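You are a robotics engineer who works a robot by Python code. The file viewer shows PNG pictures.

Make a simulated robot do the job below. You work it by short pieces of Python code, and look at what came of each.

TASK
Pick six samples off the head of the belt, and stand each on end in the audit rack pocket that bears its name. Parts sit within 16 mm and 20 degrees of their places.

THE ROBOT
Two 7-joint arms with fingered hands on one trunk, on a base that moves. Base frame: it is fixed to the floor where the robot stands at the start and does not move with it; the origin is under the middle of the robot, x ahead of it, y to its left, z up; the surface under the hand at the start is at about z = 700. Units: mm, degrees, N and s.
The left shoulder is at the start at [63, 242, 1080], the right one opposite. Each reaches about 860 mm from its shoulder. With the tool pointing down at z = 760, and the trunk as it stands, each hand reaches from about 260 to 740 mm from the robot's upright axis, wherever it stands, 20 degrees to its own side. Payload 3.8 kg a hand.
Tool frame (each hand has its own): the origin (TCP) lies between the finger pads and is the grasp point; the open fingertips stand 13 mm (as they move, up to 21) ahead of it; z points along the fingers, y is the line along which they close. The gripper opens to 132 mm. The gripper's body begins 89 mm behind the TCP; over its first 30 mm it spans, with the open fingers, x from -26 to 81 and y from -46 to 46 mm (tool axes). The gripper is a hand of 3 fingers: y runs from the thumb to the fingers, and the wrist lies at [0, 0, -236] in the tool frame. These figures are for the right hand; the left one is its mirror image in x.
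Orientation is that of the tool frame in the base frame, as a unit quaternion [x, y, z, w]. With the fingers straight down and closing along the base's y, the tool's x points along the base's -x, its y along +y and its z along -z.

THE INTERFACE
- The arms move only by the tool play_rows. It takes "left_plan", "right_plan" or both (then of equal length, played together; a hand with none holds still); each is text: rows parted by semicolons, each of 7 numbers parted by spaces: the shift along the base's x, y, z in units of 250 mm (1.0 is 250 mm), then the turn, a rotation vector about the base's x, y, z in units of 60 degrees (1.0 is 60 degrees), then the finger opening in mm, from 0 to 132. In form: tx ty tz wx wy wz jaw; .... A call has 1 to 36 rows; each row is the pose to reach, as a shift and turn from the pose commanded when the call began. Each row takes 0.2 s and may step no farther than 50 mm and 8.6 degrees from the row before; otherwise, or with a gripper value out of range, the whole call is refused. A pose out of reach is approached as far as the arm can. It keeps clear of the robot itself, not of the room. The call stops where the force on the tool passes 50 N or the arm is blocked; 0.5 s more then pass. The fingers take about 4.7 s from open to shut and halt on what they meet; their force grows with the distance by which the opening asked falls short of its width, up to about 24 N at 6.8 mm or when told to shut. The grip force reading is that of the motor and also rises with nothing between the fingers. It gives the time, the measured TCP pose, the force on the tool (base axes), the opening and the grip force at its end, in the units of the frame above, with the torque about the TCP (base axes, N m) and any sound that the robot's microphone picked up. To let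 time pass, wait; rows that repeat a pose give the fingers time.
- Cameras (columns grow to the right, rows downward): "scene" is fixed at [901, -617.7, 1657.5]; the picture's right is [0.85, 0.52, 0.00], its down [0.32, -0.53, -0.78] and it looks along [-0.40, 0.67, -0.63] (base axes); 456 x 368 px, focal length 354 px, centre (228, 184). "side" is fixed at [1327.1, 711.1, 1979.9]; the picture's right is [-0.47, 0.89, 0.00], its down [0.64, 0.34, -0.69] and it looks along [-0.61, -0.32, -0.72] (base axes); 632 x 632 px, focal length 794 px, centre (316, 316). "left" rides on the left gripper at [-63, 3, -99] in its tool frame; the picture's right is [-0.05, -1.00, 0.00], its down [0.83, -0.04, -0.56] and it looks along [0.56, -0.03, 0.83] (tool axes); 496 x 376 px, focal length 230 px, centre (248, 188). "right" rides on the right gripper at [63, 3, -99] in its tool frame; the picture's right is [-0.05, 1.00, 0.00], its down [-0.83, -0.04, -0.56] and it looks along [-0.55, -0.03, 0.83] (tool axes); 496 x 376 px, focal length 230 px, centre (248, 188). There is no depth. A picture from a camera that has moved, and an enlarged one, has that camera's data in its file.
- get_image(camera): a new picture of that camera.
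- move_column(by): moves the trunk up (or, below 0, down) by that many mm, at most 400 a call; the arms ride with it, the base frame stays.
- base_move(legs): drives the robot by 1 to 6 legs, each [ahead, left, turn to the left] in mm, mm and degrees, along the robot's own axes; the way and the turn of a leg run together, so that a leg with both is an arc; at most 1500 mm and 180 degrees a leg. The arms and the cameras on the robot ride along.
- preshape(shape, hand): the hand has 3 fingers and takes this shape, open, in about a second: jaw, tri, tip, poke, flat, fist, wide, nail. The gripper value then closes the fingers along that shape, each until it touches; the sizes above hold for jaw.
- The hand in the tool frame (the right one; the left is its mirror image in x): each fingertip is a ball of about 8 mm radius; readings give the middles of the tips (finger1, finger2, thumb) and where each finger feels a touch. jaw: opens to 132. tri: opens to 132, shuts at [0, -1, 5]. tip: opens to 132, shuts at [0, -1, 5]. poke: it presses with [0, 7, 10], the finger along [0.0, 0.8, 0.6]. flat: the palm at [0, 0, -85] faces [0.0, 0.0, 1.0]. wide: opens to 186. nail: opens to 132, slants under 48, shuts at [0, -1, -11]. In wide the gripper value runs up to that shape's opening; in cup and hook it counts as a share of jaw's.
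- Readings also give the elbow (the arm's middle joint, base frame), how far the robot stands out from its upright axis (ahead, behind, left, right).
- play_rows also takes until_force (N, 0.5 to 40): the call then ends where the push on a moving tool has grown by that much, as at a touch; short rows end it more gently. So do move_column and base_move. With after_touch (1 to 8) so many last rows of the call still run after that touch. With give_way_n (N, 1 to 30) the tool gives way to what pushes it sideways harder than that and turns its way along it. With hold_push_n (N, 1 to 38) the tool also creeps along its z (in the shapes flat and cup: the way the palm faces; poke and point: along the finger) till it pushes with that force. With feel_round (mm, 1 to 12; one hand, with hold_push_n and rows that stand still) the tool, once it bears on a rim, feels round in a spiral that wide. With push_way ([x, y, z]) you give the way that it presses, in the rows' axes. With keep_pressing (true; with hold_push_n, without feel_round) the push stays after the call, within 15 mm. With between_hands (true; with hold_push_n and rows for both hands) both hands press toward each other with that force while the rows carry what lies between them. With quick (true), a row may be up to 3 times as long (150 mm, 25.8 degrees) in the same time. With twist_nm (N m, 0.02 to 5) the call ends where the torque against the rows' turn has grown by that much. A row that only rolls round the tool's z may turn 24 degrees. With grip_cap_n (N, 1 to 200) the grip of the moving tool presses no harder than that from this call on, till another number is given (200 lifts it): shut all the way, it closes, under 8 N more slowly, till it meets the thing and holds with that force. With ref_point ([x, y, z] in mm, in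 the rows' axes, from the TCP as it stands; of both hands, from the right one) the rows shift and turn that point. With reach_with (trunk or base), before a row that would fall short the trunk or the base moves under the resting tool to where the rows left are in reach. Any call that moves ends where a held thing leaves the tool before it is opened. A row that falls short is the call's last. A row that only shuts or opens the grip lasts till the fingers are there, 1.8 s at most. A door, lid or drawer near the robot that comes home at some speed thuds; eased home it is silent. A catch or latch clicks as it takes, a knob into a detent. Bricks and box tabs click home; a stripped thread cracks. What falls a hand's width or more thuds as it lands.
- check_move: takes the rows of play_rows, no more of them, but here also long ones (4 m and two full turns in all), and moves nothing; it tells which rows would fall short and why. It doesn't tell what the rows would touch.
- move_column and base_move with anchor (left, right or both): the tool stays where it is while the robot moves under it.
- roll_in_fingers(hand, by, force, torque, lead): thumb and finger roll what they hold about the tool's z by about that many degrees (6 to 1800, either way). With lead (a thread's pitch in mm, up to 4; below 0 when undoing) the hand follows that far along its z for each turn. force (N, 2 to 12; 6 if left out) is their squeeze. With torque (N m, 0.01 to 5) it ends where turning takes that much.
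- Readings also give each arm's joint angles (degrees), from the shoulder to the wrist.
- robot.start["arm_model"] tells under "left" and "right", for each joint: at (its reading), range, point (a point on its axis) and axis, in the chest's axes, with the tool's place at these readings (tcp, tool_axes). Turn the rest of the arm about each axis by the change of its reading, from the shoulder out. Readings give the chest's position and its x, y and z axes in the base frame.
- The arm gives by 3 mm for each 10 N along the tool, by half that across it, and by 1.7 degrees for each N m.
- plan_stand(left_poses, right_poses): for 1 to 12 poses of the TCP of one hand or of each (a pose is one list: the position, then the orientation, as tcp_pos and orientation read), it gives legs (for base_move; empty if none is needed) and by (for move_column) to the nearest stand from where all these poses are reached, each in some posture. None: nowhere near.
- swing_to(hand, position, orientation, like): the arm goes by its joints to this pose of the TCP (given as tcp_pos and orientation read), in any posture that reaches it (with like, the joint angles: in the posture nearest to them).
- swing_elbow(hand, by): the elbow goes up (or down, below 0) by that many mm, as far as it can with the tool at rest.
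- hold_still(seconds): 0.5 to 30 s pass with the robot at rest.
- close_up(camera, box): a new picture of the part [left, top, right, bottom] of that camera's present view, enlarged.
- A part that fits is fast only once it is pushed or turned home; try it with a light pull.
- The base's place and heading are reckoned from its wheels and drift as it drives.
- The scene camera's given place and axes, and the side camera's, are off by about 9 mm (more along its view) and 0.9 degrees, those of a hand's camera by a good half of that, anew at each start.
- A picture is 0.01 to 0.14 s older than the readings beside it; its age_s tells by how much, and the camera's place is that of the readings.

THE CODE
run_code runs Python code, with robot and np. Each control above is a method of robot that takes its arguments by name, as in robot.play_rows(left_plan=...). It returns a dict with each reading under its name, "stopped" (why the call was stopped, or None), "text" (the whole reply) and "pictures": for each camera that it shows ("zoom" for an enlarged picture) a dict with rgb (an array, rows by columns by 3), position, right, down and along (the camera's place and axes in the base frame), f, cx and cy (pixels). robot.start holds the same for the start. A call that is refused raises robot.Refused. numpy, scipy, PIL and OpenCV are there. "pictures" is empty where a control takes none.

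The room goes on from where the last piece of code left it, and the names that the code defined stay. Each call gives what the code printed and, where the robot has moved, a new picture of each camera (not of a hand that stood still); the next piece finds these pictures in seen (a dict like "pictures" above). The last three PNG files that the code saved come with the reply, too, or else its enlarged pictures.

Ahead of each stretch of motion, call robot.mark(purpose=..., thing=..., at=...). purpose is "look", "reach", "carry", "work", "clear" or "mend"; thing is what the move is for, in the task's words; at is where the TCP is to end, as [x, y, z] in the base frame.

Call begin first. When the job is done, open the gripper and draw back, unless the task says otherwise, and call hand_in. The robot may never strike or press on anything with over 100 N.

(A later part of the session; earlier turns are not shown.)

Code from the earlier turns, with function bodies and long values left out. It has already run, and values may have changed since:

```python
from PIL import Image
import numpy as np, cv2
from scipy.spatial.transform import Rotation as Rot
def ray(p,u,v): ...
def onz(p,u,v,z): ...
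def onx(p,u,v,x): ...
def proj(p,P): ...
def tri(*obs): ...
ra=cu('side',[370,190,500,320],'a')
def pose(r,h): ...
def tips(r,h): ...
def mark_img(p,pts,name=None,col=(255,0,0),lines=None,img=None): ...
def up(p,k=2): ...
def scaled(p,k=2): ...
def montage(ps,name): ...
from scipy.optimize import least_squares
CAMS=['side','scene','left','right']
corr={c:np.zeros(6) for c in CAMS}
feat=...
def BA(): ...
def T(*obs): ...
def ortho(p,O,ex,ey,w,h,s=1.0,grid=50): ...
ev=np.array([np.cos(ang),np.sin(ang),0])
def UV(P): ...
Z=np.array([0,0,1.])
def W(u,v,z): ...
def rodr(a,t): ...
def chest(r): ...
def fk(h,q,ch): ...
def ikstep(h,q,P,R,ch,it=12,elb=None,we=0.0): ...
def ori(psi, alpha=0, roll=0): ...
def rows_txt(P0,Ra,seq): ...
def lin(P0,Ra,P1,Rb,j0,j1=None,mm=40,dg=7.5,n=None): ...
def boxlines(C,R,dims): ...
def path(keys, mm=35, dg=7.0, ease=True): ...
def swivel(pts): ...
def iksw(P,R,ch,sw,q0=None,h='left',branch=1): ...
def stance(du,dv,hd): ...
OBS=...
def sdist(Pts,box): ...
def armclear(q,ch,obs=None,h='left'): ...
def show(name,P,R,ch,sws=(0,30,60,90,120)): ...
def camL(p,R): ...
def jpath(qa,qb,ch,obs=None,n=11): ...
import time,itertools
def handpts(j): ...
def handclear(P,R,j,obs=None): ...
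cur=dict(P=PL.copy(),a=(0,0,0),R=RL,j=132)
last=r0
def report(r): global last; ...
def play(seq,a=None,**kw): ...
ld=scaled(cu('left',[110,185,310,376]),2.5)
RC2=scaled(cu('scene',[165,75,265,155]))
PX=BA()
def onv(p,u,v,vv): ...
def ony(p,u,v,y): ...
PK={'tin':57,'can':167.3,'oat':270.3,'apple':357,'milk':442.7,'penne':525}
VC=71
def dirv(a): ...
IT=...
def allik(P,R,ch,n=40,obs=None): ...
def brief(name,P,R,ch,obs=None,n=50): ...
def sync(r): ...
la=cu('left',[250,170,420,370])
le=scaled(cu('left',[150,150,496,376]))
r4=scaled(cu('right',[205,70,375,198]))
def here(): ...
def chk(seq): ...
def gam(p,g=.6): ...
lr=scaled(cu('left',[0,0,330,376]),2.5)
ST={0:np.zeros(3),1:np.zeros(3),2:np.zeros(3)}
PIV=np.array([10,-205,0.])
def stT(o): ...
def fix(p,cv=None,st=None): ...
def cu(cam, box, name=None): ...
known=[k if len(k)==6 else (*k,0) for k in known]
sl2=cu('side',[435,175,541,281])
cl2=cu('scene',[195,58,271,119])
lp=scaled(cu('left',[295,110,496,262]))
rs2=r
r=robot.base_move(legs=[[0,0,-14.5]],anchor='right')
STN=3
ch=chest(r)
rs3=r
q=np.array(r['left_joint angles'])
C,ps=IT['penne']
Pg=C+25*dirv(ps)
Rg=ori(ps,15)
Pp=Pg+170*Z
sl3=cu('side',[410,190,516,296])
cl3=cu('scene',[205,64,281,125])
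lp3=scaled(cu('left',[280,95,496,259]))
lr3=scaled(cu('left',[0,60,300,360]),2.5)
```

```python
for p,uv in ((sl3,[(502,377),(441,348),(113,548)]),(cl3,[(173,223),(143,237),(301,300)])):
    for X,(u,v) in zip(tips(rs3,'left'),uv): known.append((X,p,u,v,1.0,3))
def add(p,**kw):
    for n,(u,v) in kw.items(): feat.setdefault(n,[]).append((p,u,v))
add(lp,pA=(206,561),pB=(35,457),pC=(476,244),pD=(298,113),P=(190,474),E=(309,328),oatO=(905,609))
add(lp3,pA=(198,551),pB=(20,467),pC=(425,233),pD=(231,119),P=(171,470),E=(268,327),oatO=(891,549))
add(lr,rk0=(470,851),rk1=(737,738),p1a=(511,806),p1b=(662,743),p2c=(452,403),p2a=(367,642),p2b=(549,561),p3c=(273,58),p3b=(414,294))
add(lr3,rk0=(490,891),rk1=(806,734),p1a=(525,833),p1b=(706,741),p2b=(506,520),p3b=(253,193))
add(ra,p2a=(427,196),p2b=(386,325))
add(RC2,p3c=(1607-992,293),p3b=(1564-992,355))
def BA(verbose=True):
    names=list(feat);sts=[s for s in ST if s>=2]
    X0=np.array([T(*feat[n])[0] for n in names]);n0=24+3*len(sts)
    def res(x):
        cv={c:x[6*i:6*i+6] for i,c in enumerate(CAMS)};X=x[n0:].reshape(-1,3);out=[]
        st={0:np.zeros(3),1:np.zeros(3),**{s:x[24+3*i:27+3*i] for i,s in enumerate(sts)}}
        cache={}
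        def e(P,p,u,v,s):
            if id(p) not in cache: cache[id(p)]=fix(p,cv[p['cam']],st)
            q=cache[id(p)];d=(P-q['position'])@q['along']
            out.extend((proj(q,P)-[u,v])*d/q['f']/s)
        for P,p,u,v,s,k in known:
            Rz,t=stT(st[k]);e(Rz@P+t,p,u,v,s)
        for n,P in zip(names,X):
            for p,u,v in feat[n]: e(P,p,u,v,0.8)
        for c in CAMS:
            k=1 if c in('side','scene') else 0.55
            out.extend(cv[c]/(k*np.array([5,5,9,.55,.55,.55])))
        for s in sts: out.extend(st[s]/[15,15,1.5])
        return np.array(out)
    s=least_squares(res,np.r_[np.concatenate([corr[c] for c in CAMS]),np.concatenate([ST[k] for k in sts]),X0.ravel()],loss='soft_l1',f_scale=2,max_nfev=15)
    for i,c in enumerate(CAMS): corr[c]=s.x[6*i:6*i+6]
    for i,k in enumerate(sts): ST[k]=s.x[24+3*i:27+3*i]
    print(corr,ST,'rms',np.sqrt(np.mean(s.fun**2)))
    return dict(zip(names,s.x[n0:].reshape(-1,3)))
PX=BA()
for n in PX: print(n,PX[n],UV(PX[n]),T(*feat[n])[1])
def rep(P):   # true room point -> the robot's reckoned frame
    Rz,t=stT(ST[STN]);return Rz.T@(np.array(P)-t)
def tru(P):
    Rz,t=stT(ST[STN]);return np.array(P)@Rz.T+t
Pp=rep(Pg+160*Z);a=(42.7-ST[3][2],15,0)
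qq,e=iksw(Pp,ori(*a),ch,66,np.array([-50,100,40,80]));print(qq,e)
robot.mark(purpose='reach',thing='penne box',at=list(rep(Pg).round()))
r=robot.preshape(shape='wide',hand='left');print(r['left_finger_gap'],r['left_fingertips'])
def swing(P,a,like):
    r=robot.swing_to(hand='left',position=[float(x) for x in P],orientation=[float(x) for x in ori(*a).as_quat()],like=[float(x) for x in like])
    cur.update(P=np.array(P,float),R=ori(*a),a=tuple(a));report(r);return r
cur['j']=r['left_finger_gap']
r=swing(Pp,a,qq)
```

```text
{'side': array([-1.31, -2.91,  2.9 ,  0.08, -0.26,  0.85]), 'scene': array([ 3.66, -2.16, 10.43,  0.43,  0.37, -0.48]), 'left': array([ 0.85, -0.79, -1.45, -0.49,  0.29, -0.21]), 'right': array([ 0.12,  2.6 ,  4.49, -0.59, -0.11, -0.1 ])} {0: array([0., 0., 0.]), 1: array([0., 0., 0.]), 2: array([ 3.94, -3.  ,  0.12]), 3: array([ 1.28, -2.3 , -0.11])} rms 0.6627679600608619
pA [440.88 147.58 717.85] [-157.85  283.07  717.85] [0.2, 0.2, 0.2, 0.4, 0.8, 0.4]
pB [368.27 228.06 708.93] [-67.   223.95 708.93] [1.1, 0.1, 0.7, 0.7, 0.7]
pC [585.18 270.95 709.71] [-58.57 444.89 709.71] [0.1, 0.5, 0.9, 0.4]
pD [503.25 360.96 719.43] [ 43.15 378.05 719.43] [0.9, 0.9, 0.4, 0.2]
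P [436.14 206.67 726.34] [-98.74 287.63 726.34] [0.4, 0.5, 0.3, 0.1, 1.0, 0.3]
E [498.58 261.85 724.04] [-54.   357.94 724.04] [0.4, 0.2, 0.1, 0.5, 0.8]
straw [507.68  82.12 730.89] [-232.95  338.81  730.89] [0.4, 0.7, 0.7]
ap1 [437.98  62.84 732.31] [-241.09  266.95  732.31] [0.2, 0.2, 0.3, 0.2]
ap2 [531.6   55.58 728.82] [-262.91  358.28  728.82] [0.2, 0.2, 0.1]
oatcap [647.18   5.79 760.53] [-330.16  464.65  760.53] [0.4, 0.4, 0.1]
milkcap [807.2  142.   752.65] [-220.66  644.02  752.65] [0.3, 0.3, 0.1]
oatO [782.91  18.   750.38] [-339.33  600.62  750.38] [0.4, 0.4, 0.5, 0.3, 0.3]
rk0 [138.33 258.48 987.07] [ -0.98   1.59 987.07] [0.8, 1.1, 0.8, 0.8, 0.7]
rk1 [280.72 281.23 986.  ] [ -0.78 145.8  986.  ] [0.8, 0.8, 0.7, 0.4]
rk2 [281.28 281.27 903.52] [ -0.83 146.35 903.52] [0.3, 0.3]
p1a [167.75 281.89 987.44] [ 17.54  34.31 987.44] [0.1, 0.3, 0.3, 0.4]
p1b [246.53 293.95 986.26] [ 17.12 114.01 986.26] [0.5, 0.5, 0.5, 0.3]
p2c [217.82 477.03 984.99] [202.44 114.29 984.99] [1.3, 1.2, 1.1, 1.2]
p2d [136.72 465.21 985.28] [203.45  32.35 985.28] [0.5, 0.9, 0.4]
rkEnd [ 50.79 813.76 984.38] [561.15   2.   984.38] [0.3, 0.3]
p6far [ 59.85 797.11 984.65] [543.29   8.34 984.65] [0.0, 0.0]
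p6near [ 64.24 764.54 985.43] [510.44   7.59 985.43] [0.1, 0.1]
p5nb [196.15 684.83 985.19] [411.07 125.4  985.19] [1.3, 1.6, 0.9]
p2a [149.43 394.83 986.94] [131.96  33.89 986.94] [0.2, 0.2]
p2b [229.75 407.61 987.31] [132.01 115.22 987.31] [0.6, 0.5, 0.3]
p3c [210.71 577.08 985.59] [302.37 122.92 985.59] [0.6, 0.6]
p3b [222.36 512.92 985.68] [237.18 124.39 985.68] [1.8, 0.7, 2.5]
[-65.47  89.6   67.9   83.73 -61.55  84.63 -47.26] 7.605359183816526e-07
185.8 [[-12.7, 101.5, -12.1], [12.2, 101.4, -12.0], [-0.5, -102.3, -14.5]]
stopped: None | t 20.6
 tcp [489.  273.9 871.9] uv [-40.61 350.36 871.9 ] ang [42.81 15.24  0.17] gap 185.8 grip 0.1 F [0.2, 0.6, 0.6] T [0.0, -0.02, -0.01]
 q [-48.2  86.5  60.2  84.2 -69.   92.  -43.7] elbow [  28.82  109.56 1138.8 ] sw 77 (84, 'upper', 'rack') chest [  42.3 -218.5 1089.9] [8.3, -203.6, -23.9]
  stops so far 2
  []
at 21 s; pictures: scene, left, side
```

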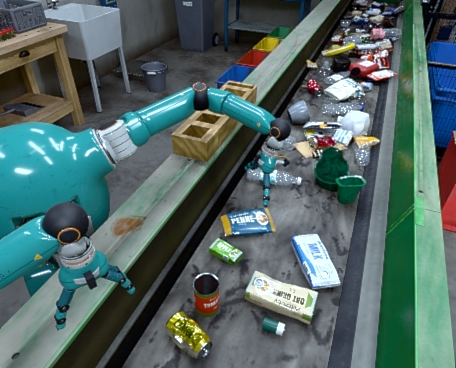

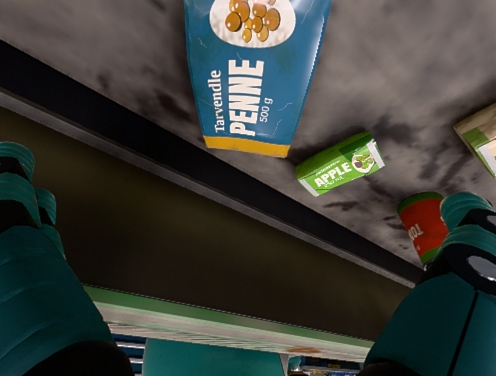

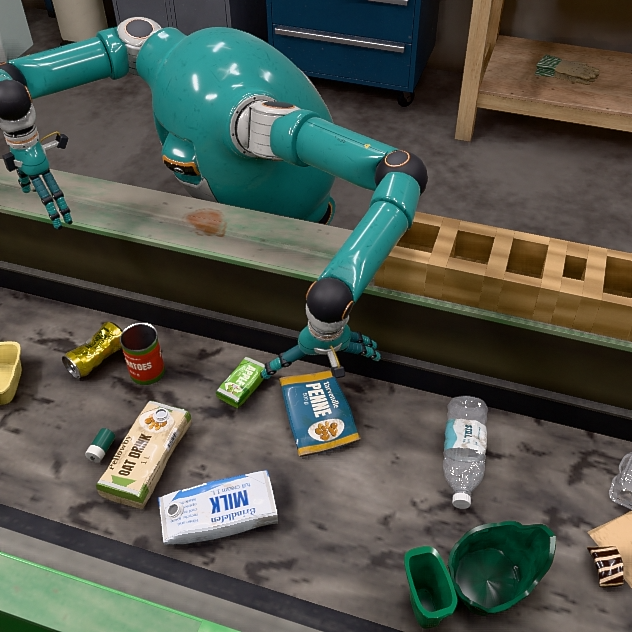

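```python
def pic(cam='left'):
    p=robot.get_image(camera=cam)['pictures'][cam];p['cam']=cam;p['st']=STN;return p
lA=cu('left',[110,0,390,212])
IT['penne']=(np.array([474.4,251.9,713]),42.7);C,ps=IT['penne'];Pg=C+25*dirv(ps)+1.0*dirv(ps+90)
k=(rep(Pg+75*Z),a,150)
seq=path([here(),k],mm=18);print(len(seq),chk(seq))
r=play(seq,k[1]);print(r['left_fingertips'])
lB=pic()
def tipmark(im,Oo,ex,ey,s,r):
    for X in tru(tips(r,'left')): cv2.circle(im,(int((X-Oo)@ex*s),int((X-Oo)@ey*s)),int(8*s),(255,0,0),1)
    return im
Oo=C-110*dirv(ps)-100*dirv(ps+90)
montage([tipmark(ortho(p,Oo,dirv(ps+90),dirv(ps),200,220,3,grid=20),Oo,dirv(ps+90),dirv(ps),3,r) for p in (lA,lB)],'a')
```

```text
6 every row is in reach
stopped: None | t 22.2
 tcp [488.6 272.9 789. ] uv [-41.53 349.81 789.  ] ang [42.97 15.18  0.05] gap 150.9 grip 0.1 F [-0.3, 0.3, -0.2] T [-0.01, 0.02, -0.01]
 q [-39.4  88.1  39.8  83.1 -68.7  79.7 -46.2] elbow [  25.29  122.87 1121.1 ] sw 68 (65, 'fore', 'rack') chest [  42.1 -218.4 1090.1] [8.3, -203.6, -23.9]
  left joints allow a turn about the tool's z of [130.0, -220.0]
  stops so far 2
  []
[[-12.1, 81.0, 1.3], [11.9, 81.0, 0.4], [0.0, -82.6, -0.2]]
at 22 s; pictures: scene, left, side, a.png
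```

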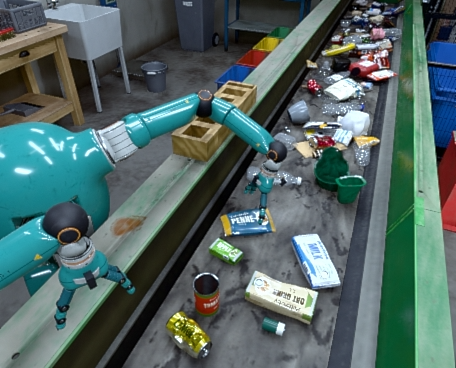

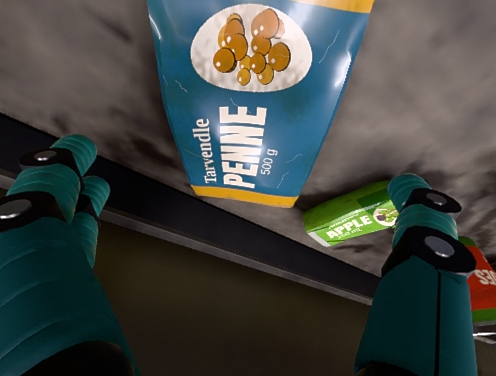

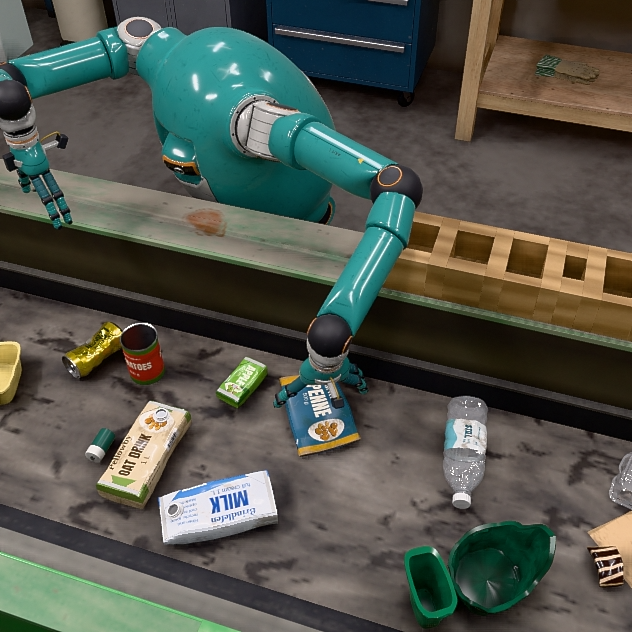

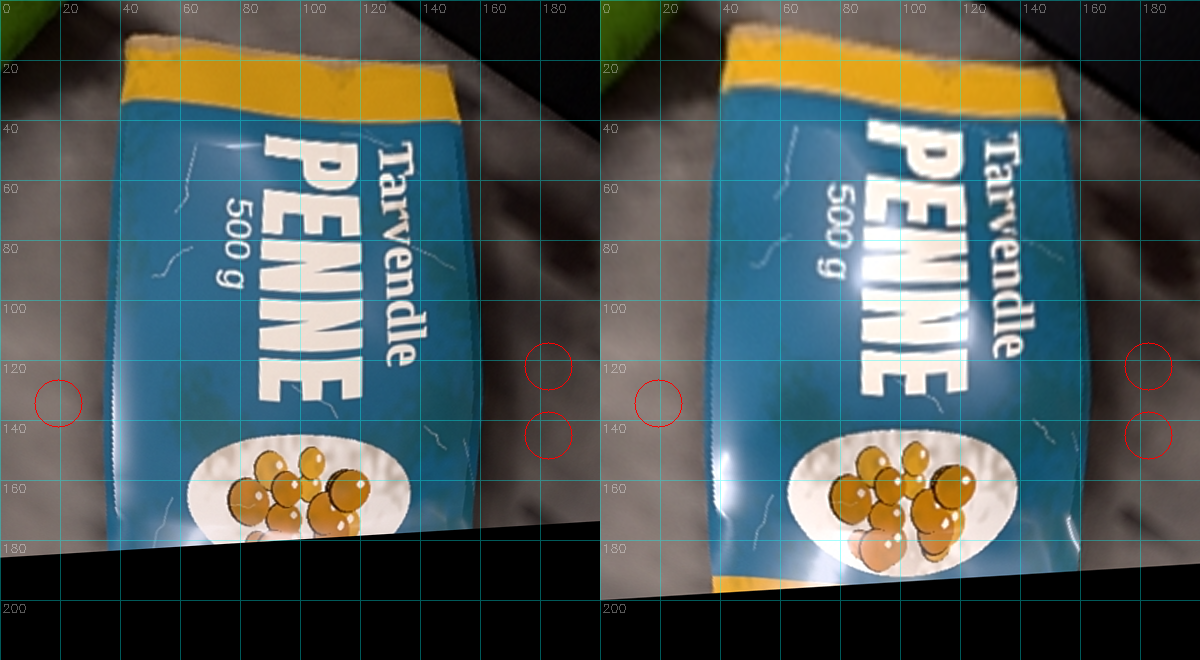

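```python
Pg=C+25*dirv(ps)-0.5*dirv(ps+90);Pg[2]=719.5
k=(rep(Pg),a,143)
seq=path([here(),k],mm=15);print(len(seq),chk(seq))
r=play(seq,k[1]);print(tru(tips(r,'left')))
if not r['stopped'] and abs(r['left_ft_force'][2])<3:
    r=play([(cur['P'],cur['R'],112)]*2,grip_cap_n=15);print(r['left_fingertips'],tru(tips(r,'left')))
lG=pic();rG=r
x1=cu('side',[260,345,380,465]);x2=cu('scene',[212,185,292,250]);montage([x1,x2],'a')
```

```text
6 every row is in reach
stopped: None | t 23.9
 tcp [490.7 271.2 719.5] uv [-43.54 351.62 719.5 ] ang [42.97 15.18  0.05] gap 141.0 grip 0.0 F [-0.1, 0.2, -0.5] T [0.04, 0.01, 0.0]
 q [-24.9  90.6  15.3  79.  -66.1  69.7 -49.4] elbow [  13.8   143.63 1099.2 ] sw 60 (46, 'fore', 'rack') chest [  42.2 -218.4 1090.1] [8.3, -203.6, -23.9]
  left joints allow a turn about the tool's z of [120.0, -230.0]
  stops so far 2
  []
[[446.69 333.71 715.27]
 [429.62 319.36 721.42]
 [547.26 208.62 718.65]]
stopped: None | t 25.1
 tcp [489.9 272.8 720.6] uv [-41.84 351.08 720.6 ] ang [42.97 15.18  0.05] gap 120.6 grip 15.1 F [-0.8, 0.8, 2.2] T [-0.07, -0.05, 0.0]
 q [-25.2  90.6  15.6  79.  -66.1  69.7 -49.4] elbow [  18.85  143.72 1097.3 ] sw 60 (46, 'fore', 'rack') chest [  41.9 -218.5 1090.1] [8.3, -203.6, -23.9]
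  left_mean force [-0.14, -0.08, 0.77]
  left_touch [[-11.1, 56.0, 4.6], [11.6, 55.6, 5.8], [-0.1, -65.0, 4.3]]
  right_mean force [0.04, -0.14, 0.18]
  left joints allow a turn about the tool's z of [120.0, -230.0]
  stops so far 2
  []
[[-12.4, 62.2, 5.1], [11.4, 62.8, 5.8], [0.4, -71.5, 4.7]] [[457.56 322.41 712.48]
 [440.19 307.09 718.04]
 [539.54 216.08 716.11]]
at 25 s; pictures: scene, left, side, a.png
```

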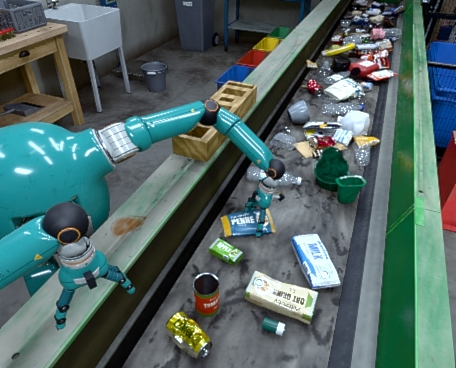

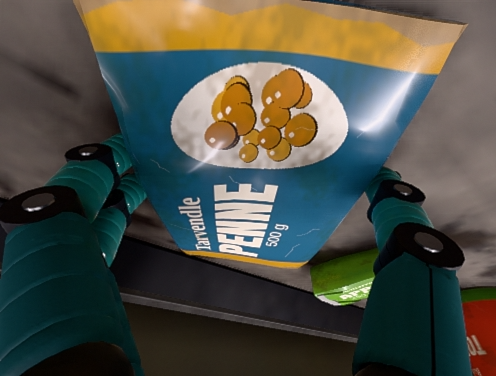

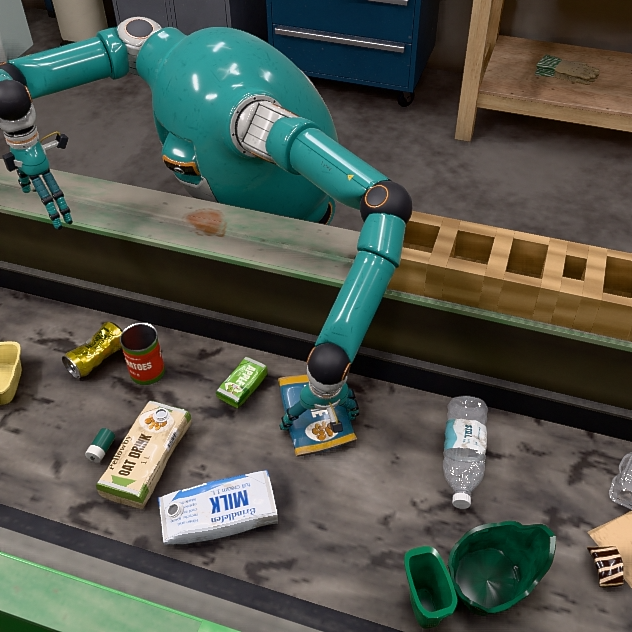

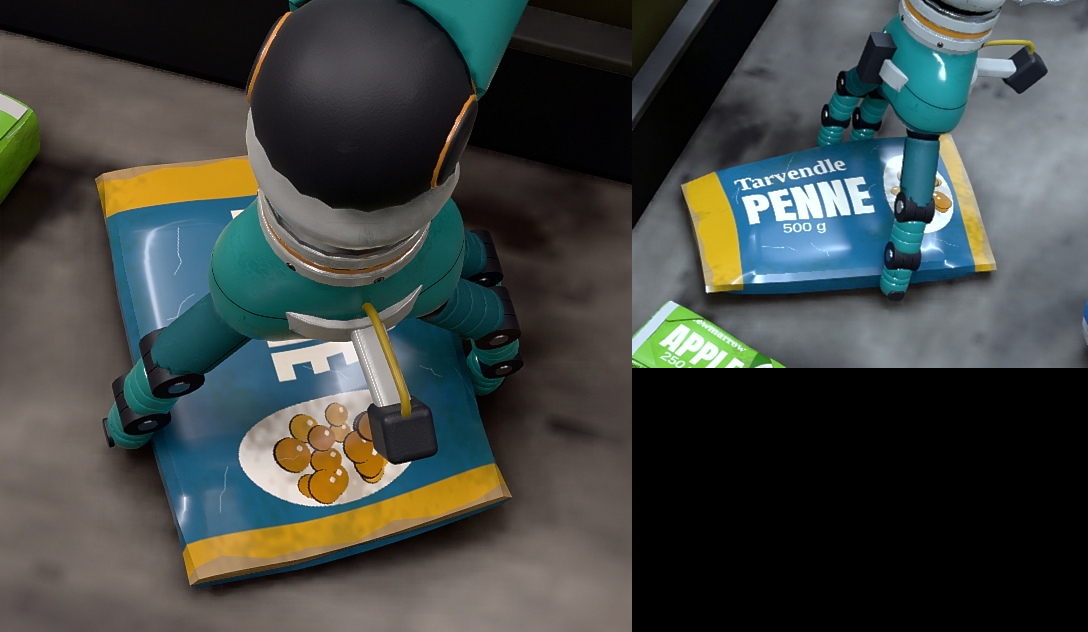

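```python
OBS['rack']=((-1,561),(0,146),(900,987))
def boxpts(dims,n=5):
    g=np.array(list(itertools.product(*[np.linspace(-.5,.5,n)]*3)));g=g[np.abs(g).max(1)>.49];return g*dims
def inhand(Cobj,Robj,r):
    P,R=pose(r,'left');R=Rot.from_euler('z',ST[STN][2],degrees=True)*R
    return R.inv().apply(Cobj-tru(P)),R.inv()*Robj
def objclear(P,R,obs=None):
    X=P+R.apply(held['c']+held['R'].apply(boxpts(held['dims'])))
    return min((round(float(sdist(X,b).min())),k) for k,b in (obs or OBS).items())
def simulate(seq,show=3,obj=True):
    q=np.array(last['left_joint angles']);ch=chest(last)
    for i,(P,R,j) in enumerate(seq):
        q,e,pts=ikstep('left',q,P,R,ch)
        if i%show==0 or i==len(seq)-1: print(i,UV(P).round(),q.round().astype(int),round(e),'el',UV(pts[3]).round(),armclear(q,ch),handclear(P,R,j),objclear(P,R) if obj else '')
    if obj: print('min obj',min(objclear(P,R) for P,R,j in seq))
    print('min hand',min(handclear(*s) for s in seq))
c_,R_=inhand(C+[0,0,.5]-3*dirv(ps+90),Rot.from_euler('z',ps,degrees=True),rG)
held=dict(c=c_,R=R_,dims=np.array([189,124,25]));print(c_)
keys=[here(),(cur['P']+70*Z+10*ev,cur['a'],112),(W(90,300,1060),(70,-30,0),112),(W(350,130,1140),(92,-67,0),112),(rep(W(519,68,1128)),(99,-75,0),112)]
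seq=path(keys,mm=32,dg=6);print(len(seq),chk(seq));simulate(seq)
```

```text
[22.27 -3.93 13.4 ]
30 every row is in reach
0 [-43. 355. 735.] [-28  91  20  79 -65  71 -49] 0 el [  14.  144. 1105.] (51, 'fore', 'rack') (91, 'skirt') (15, 'skirt')
3 [-38. 361. 829.] [-44  88  50  83 -70  85 -45] 0 el [  27.  117. 1130.] (77, 'upper', 'rack') (108, 'skirt') (38, 'skirt')
6 [-10. 348. 918.] [-51  78  74  94 -80  94 -33] 0 el [  48.   62. 1138.] (81, 'upper', 'rack') (135, 'ledge') (70, 'ledge')
9 [ 32. 329. 995.] [-57  70  91 103 -90  99 -23] 0 el [  57.   14. 1150.] (90, 'upper', 'rack') (110, 'rack') (71, 'rack')
12 [  82.  304. 1054.] [ -61   64  100  109 -101  101  -17] 0 el [  58.  -24. 1162.] (101, 'upper', 'rack') (104, 'rack') (62, 'rack')
15 [ 152.  260. 1094.] [ -64   55  103  113 -113  100  -17] 0 el [  54.  -75. 1166.] (113, 'upper', 'rack') (100, 'rack') (36, 'rack')
18 [ 226.  207. 1121.] [ -65   46  101  113 -125   94  -20] 0 el [  45. -125. 1159.] (125, 'upper', 'rack') (112, 'rack') (16, 'rack')
21 [ 304.  155. 1137.] [ -64   40   97  108 -136   84  -23] 0 el [  36. -156. 1146.] (132, 'upper', 'rack') (128, 'rack') (29, 'rack')
24 [ 388.  112. 1140.] [ -62   39   93   95 -145   73  -27] 0 el [  37. -159. 1130.] (125, 'upper', 'rack') (130, 'rack') (32, 'rack')
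27 [ 477.   79. 1135.] [ -59   43   90   74 -151   59  -31] 0 el [  48. -131. 1120.] (106, 'upper', 'rack') (123, 'rack') (28, 'rack')
29 [ 522.   65. 1128.] [ -57   48   88   59 -151   50  -34] 0 el [  56. -102. 1119.] (92, 'upper', 'rack') (114, 'rack') (21, 'rack')
min obj (15, 'skirt')
min hand (91, 'skirt')
at 25 s; pictures: scene, side
```

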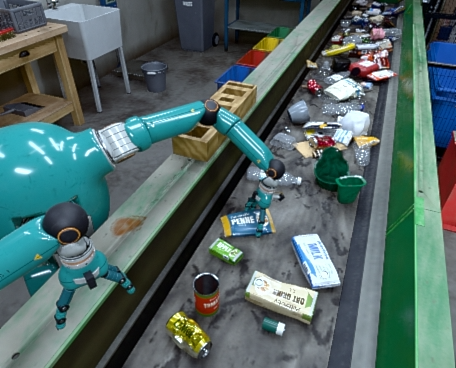

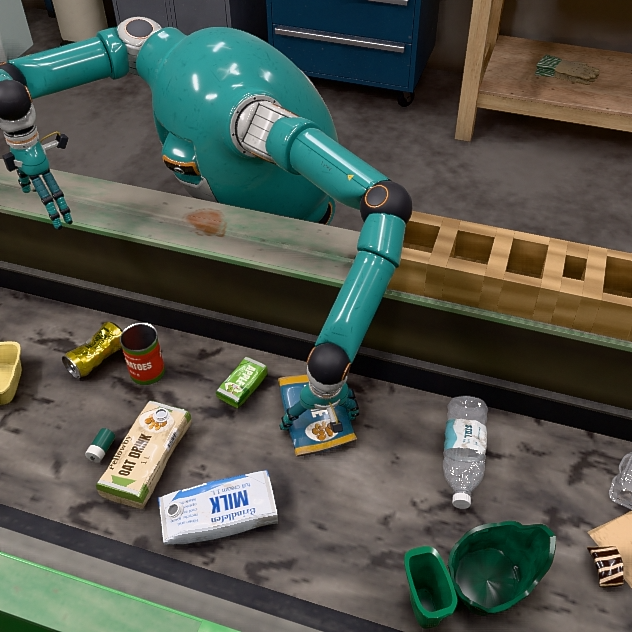

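```python
keys[2]=(W(90,305,1080),(70,-30,0),112);keys[3]=(W(350,140,1148),(92,-67,0),112)
seq=path(keys,mm=32,dg=6);t=chk(seq);print(t,min(objclear(P,R) for P,R,j in seq[3:]))
if 'every row' in t:
    robot.mark(purpose='carry',thing='penne box',at=list(rep(W(519,68,1030)).round()))
    r=play(seq,keys[-1][1])
    lH=scaled(pic());cH=scaled(cu('scene',[190,40,290,121]))
    montage([lH],'a');montage([cH],'b')
    Image.fromarray(cv2.addWeighted(up(lG),.5,lH['rgb'],.5,0)).save('c.png')
```

```text
every row is in reach (21, 'rack')
stopped: stopped in row 11 (left hand): the held thing left the tool; the commanded pose is now the measured one | t 27.6
 tcp [ 458.4  340.  1010.1] uv [  29.46  330.48 1010.1 ] ang [ 59.42 -12.28  -0.01] gap 104.9 grip 0.1 F [-0.4, -0.7, 0.2] T [0.0, 0.01, 0.01]
 q [-54.2  71.1  92.3 101.5 -90.6 102.7 -23.5] elbow [  59.53   20.46 1148.  ] sw 98 (86, 'upper', 'rack') chest [  41.3 -218.9 1091.3] [8.3, -203.6, -23.9]
  left joints allow a turn about the tool's z of [140.0, -190.0]
  heard thud
  stops so far 2
  stopped in row 11 (left hand) the held thing left the tool; the commanded pose is now the measured one
  []
at 28 s; pictures: scene, left, side, a.png, b.png, c.png
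```

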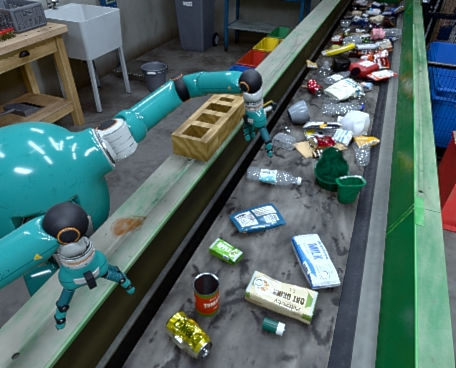

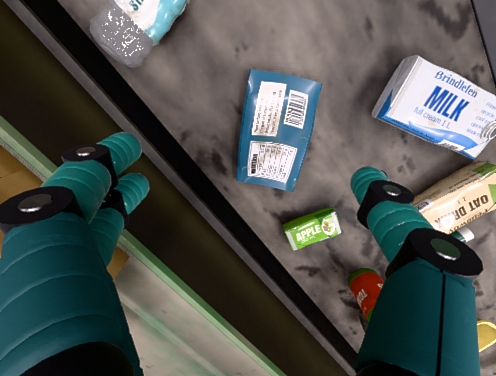

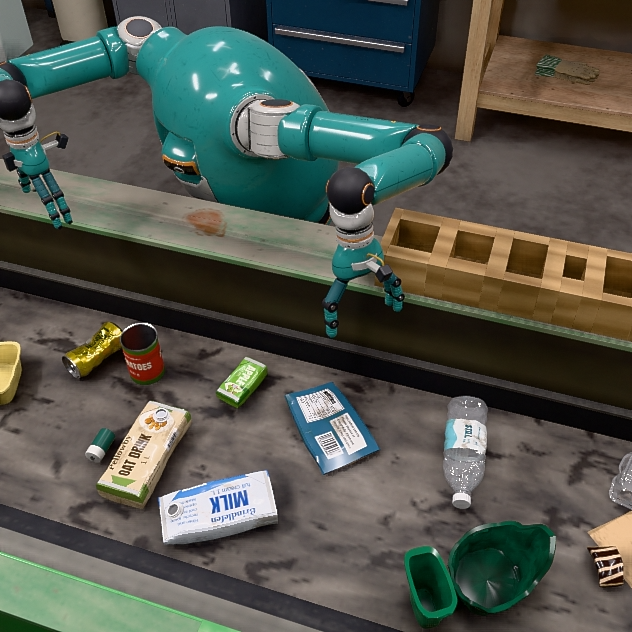

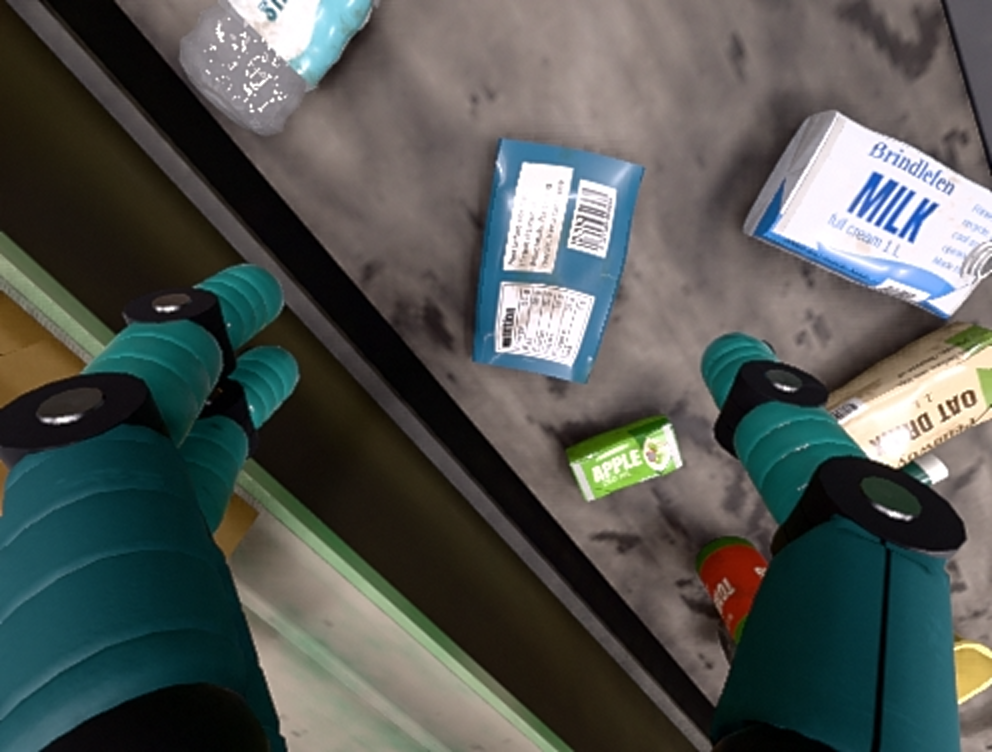

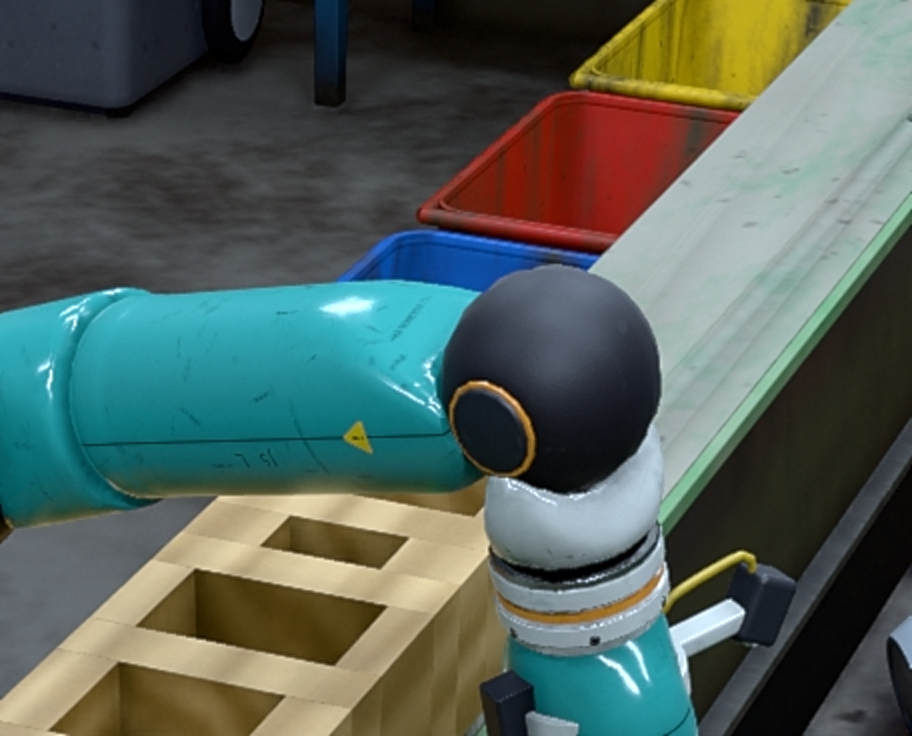

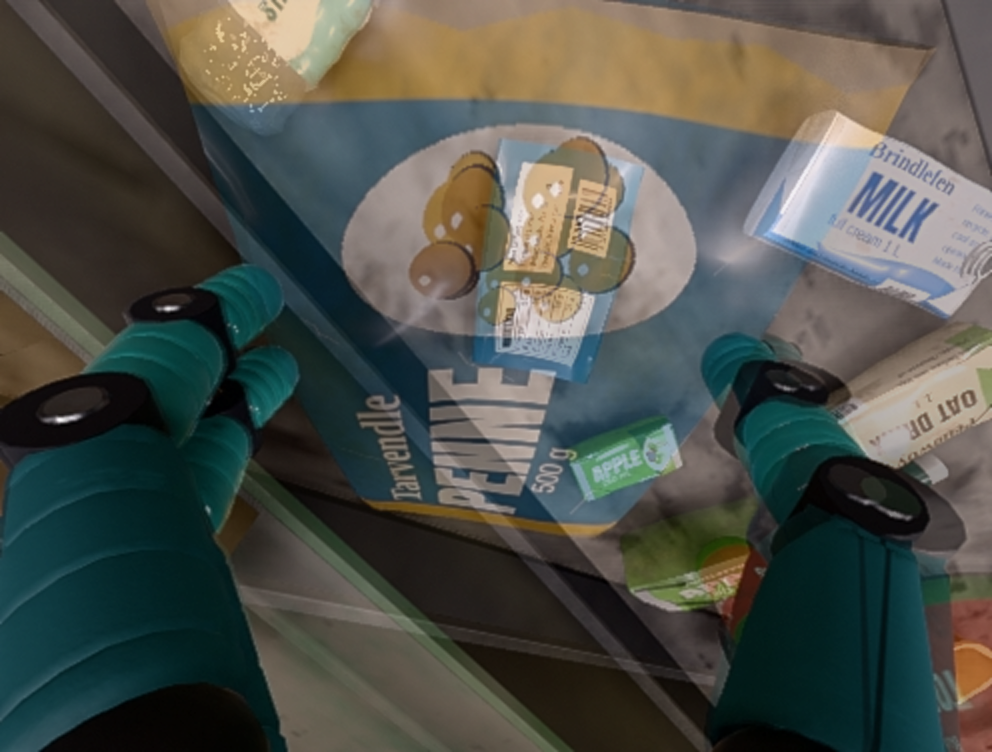

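```python
sync(r);cur['j']=105
x1=scaled(cu('side',[278,372,388,482]),1.5);x2=scaled(cu('scene',[220,190,296,251]));x3=scaled(cu('left',[190,60,375,200]))
montage([x1],'a');montage([x2],'b');montage([x3],'c')
```

```text
at 28 s; pictures: a.png, b.png, c.png
```

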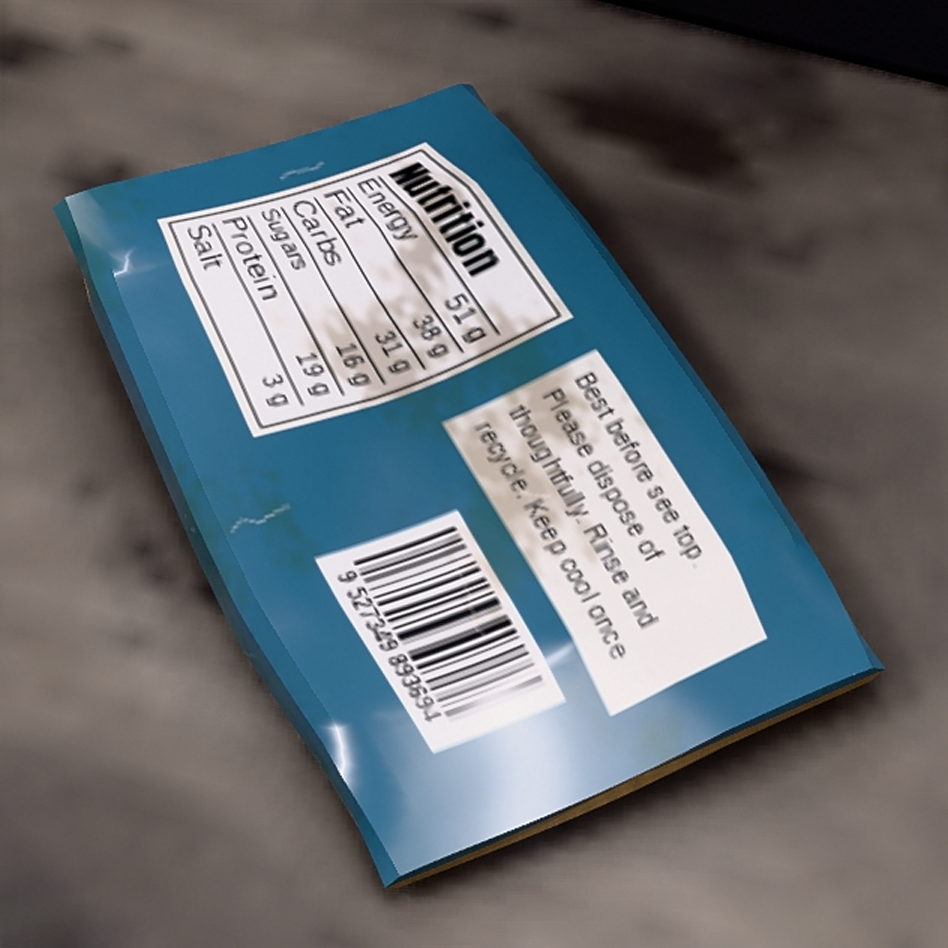

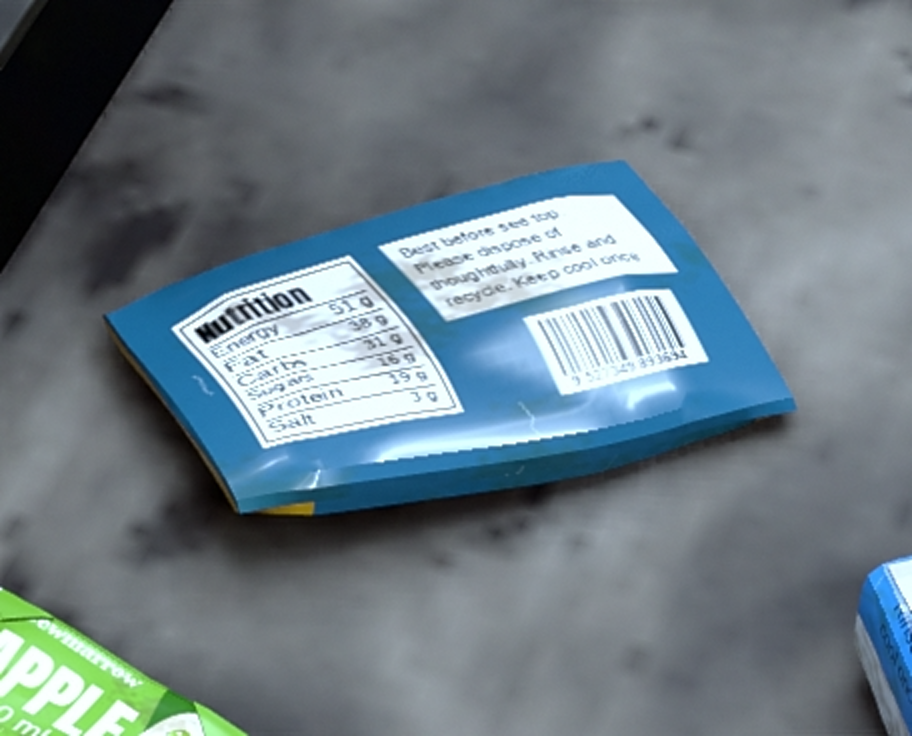

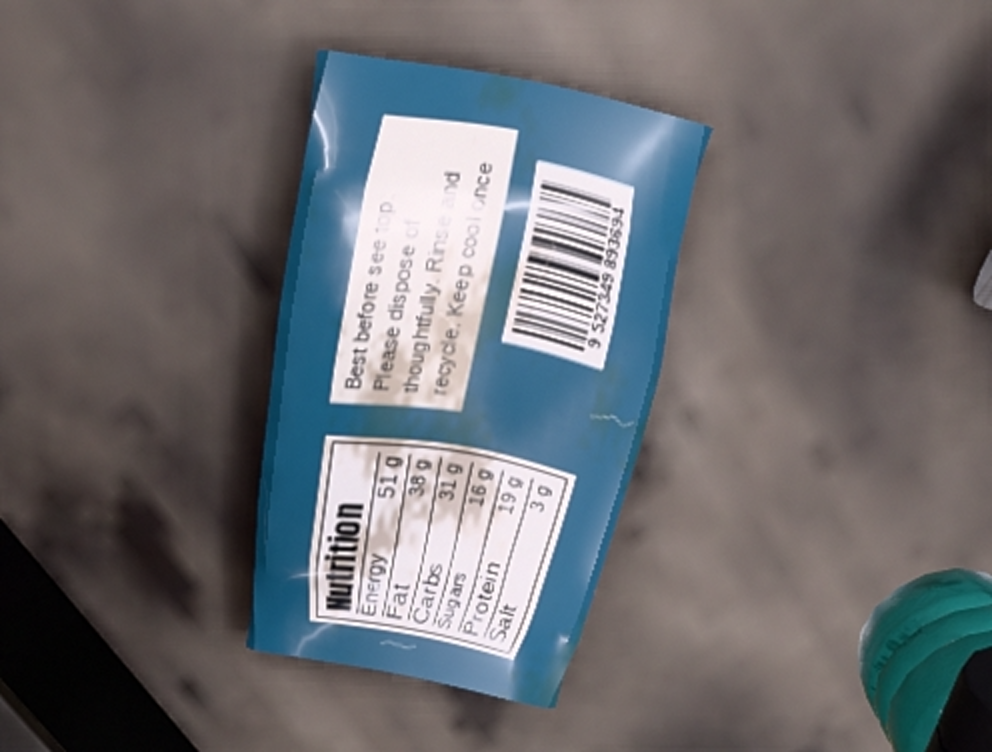

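```python
add(x1,qA=(54,211),qB=(470,86),qC=(385,887),qD=(884,669),n1=(158,219),n2=(572,317),n3=(253,437),n4=(767,638),n5=(432,753),n6=(457,511))
add(x2,qA=(240,512),qB=(104,316),qC=(796,411),qD=(624,161),n1=(264,449),n2=(351,255),n3=(464,411),n4=(612,194),n5=(708,362),n6=(524,318))
add(x3,qA=(555,709),qB=(247,647),qC=(713,128),qD=(318,50),n1=(514,661),n2=(326,435),n3=(576,476),n4=(384,114),n5=(634,187),n6=(502,342))
PX=BA()
for n in ('qA','qB','qC','qD','n1','n2','n3','n4','n5','n6'): print(n,PX[n],T(*feat[n])[1])
C=np.mean([PX[n] for n in ('qA','qB','qC','qD')],0);d=PX['qC']+PX['qD']-PX['qA']-PX['qB'];ps=np.degrees(np.arctan2(d[1],d[0]));print(C,ps)
Oo=C-110*dirv(ps)-80*dirv(ps+90)
montage([ortho(p,Oo,dirv(ps+90),dirv(ps),160,220,3,grid=20) for p in (x1,x2,x3)],'a')
# the right-hand edge as the scene camera sees it, on the upright plane through that edge
Image.fromarray(ortho(x2,np.r_[(C-110*dirv(ps)-62*dirv(ps+90))[:2],740],dirv(ps),-Z,220,60,5,grid=10)).save('b.png')
```

```text
{'side': array([-1.78, -3.29,  1.65,  0.06, -0.25,  0.88]), 'scene': array([ 3.6 , -2.64,  9.45,  0.4 ,  0.38, -0.5 ]), 'left': array([ 0.36, -1.13, -1.59, -0.52,  0.33, -0.21]), 'right': array([-0.01,  2.72,  4.19, -0.63, -0.13, -0.11])} {0: array([0., 0., 0.]), 1: array([0., 0., 0.]), 2: array([ 4.03, -2.8 ,  0.13]), 3: array([ 1.64, -2.21, -0.07])} rms 0.6212987294146322
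qA [482.28 182.01 726.18] [0.6, 0.3, 0.5]
qB [395.16 247.   711.31] [0.1, 0.1, 0.1]
qC [601.22 328.53 708.07] [0.3, 0.2, 0.3]
qD [503.97 402.94 712.12] [0.5, 0.8, 0.5]
n1 [476.59 206.28 729.56] [0.4, 0.1, 0.3]
n2 [454.64 302.64 723.38] [0.0, 0.0, 0.1]
n3 [520.31 254.48 727.83] [0.1, 0.1, 0.1]
n4 [512.28 378.25 719.47] [0.3, 0.6, 0.5]
n5 [571.39 325.06 717.12] [0.3, 0.2, 0.3]
n6 [516.39 303.65 725.57] [0.3, 0.1, 0.3]
[495.66 290.12 714.42] 53.02019967299016
at 28 s; pictures: a.png, b.png
```

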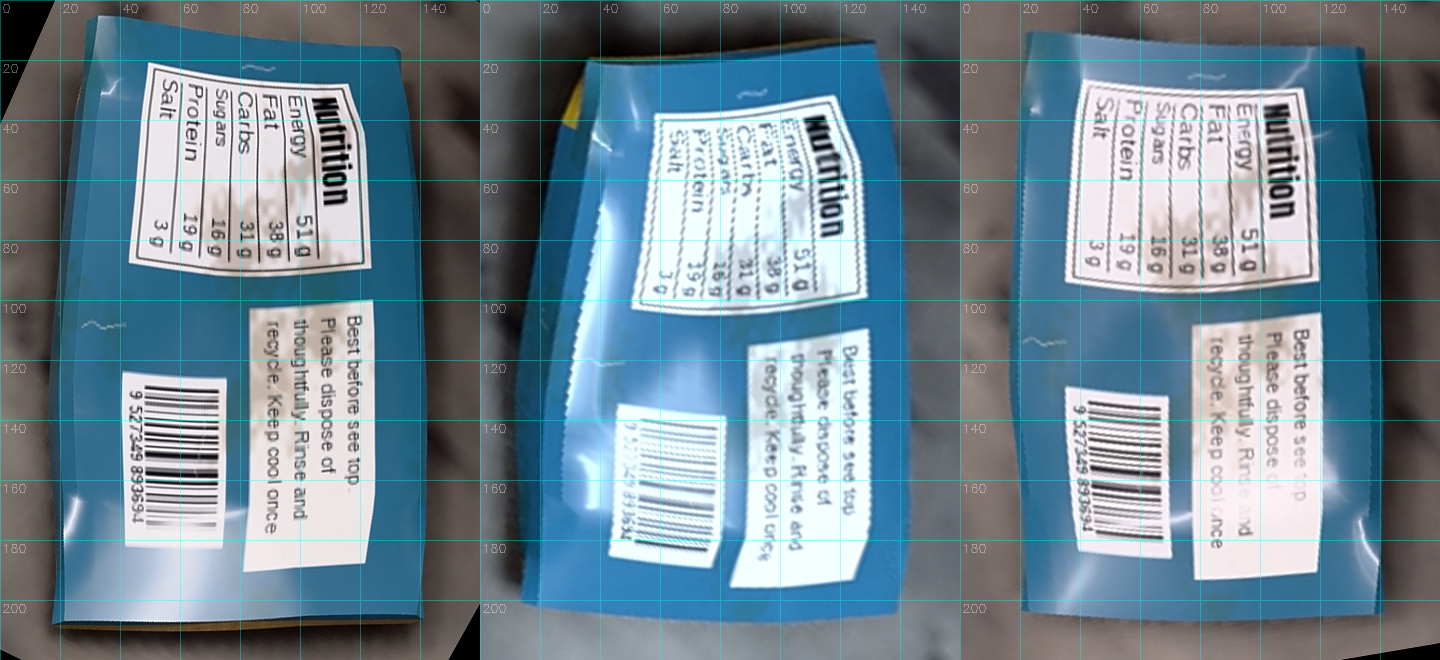

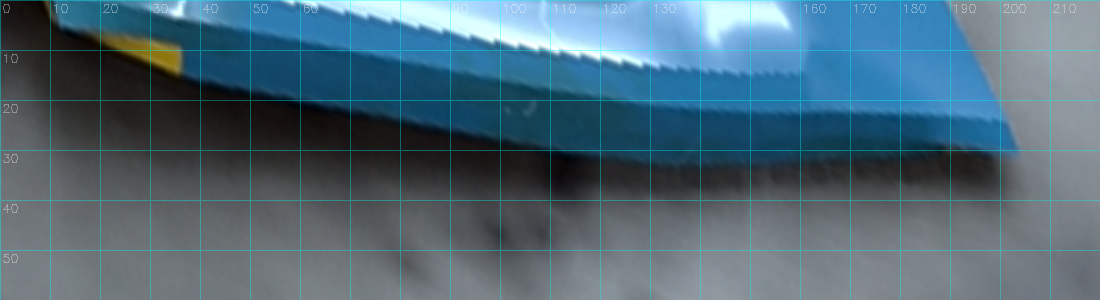

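```python
IT['penne']=(C.copy(),ps)
Pg=C+27*dirv(ps)+1.0*dirv(ps+90);Pg[2]=713;a=(ps-ST[3][2]+.5,5,0)
keys=[here(),(rep(Pg+170*Z),(a[0],3,0),135),(rep(Pg+55*Z),a,141)]
seq=path(keys,mm=30);t=chk(seq);print(len(seq),t);simulate(seq+path([keys[-1],(rep(Pg),a,141)]),obj=False)
if 'every row' in t:
    robot.mark(purpose='mend',thing='penne box (grip it anew after it slipped)',at=list(rep(Pg).round()))
    r=play(seq,a);print(r['left_fingertips'])
    lB=pic();Oo=C-110*dirv(ps)-100*dirv(ps+90)
    montage([tipmark(ortho(lB,Oo,dirv(ps+90),dirv(ps),200,220,3,grid=20),Oo,dirv(ps+90),dirv(ps),3,r),cu('side',[270,320,400,450])],'a')
```

```text
10 every row is in reach
0 [ 25. 337. 998.] [-54  73  90 100 -90 102 -24] 0 el [  55.   30. 1145.] (86, 'upper', 'rack') (121, 'rack') 
3 [  1. 371. 924.] [-49  80  73  89 -83  94 -31] 0 el [  43.   76. 1138.] (81, 'upper', 'rack') (149, 'ledge') 
6 [ -3. 376. 839.] [-45  83  55  85 -79  82 -35] 0 el [  37.   95. 1126.] (72, 'upper', 'rack') (112, 'skirt') 
9 [ -3. 376. 768.] [-38  86  37  82 -76  71 -37] 0 el [  31.  113. 1111.] (52, 'fore', 'rack') (91, 'skirt') 
12 [ -3. 376. 713.] [-28  87  20  78 -75  63 -39] 0 el [  23.  129. 1091.] (31, 'fore', 'rack') (90, 'skirt') 
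min hand (90, 'skirt')
stopped: None | t 30.1
 tcp [507.2 313.8 765.5] uv [ -4.05 374.58 765.5 ] ang [53.55  5.23 -0.19] gap 139.0 grip 0.1 F [0.8, -0.6, -0.3] T [-0.01, 0.0, -0.03]
 q [-36.6  85.1  36.5  82.1 -77.3  71.2 -36.5] elbow [  33.02  113.06 1106.7 ] sw 69 (48, 'fore', 'rack') chest [  41.6 -218.8 1091.2] [8.3, -203.6, -23.9]
  left joints allow a turn about the tool's z of [130.0, -210.0]
  stops so far 2
  []
[[-12.6, 79.6, 3.4], [11.6, 78.2, 1.8], [0.2, -78.7, 2.6]]
at 30 s; pictures: scene, left, side, a.png
```

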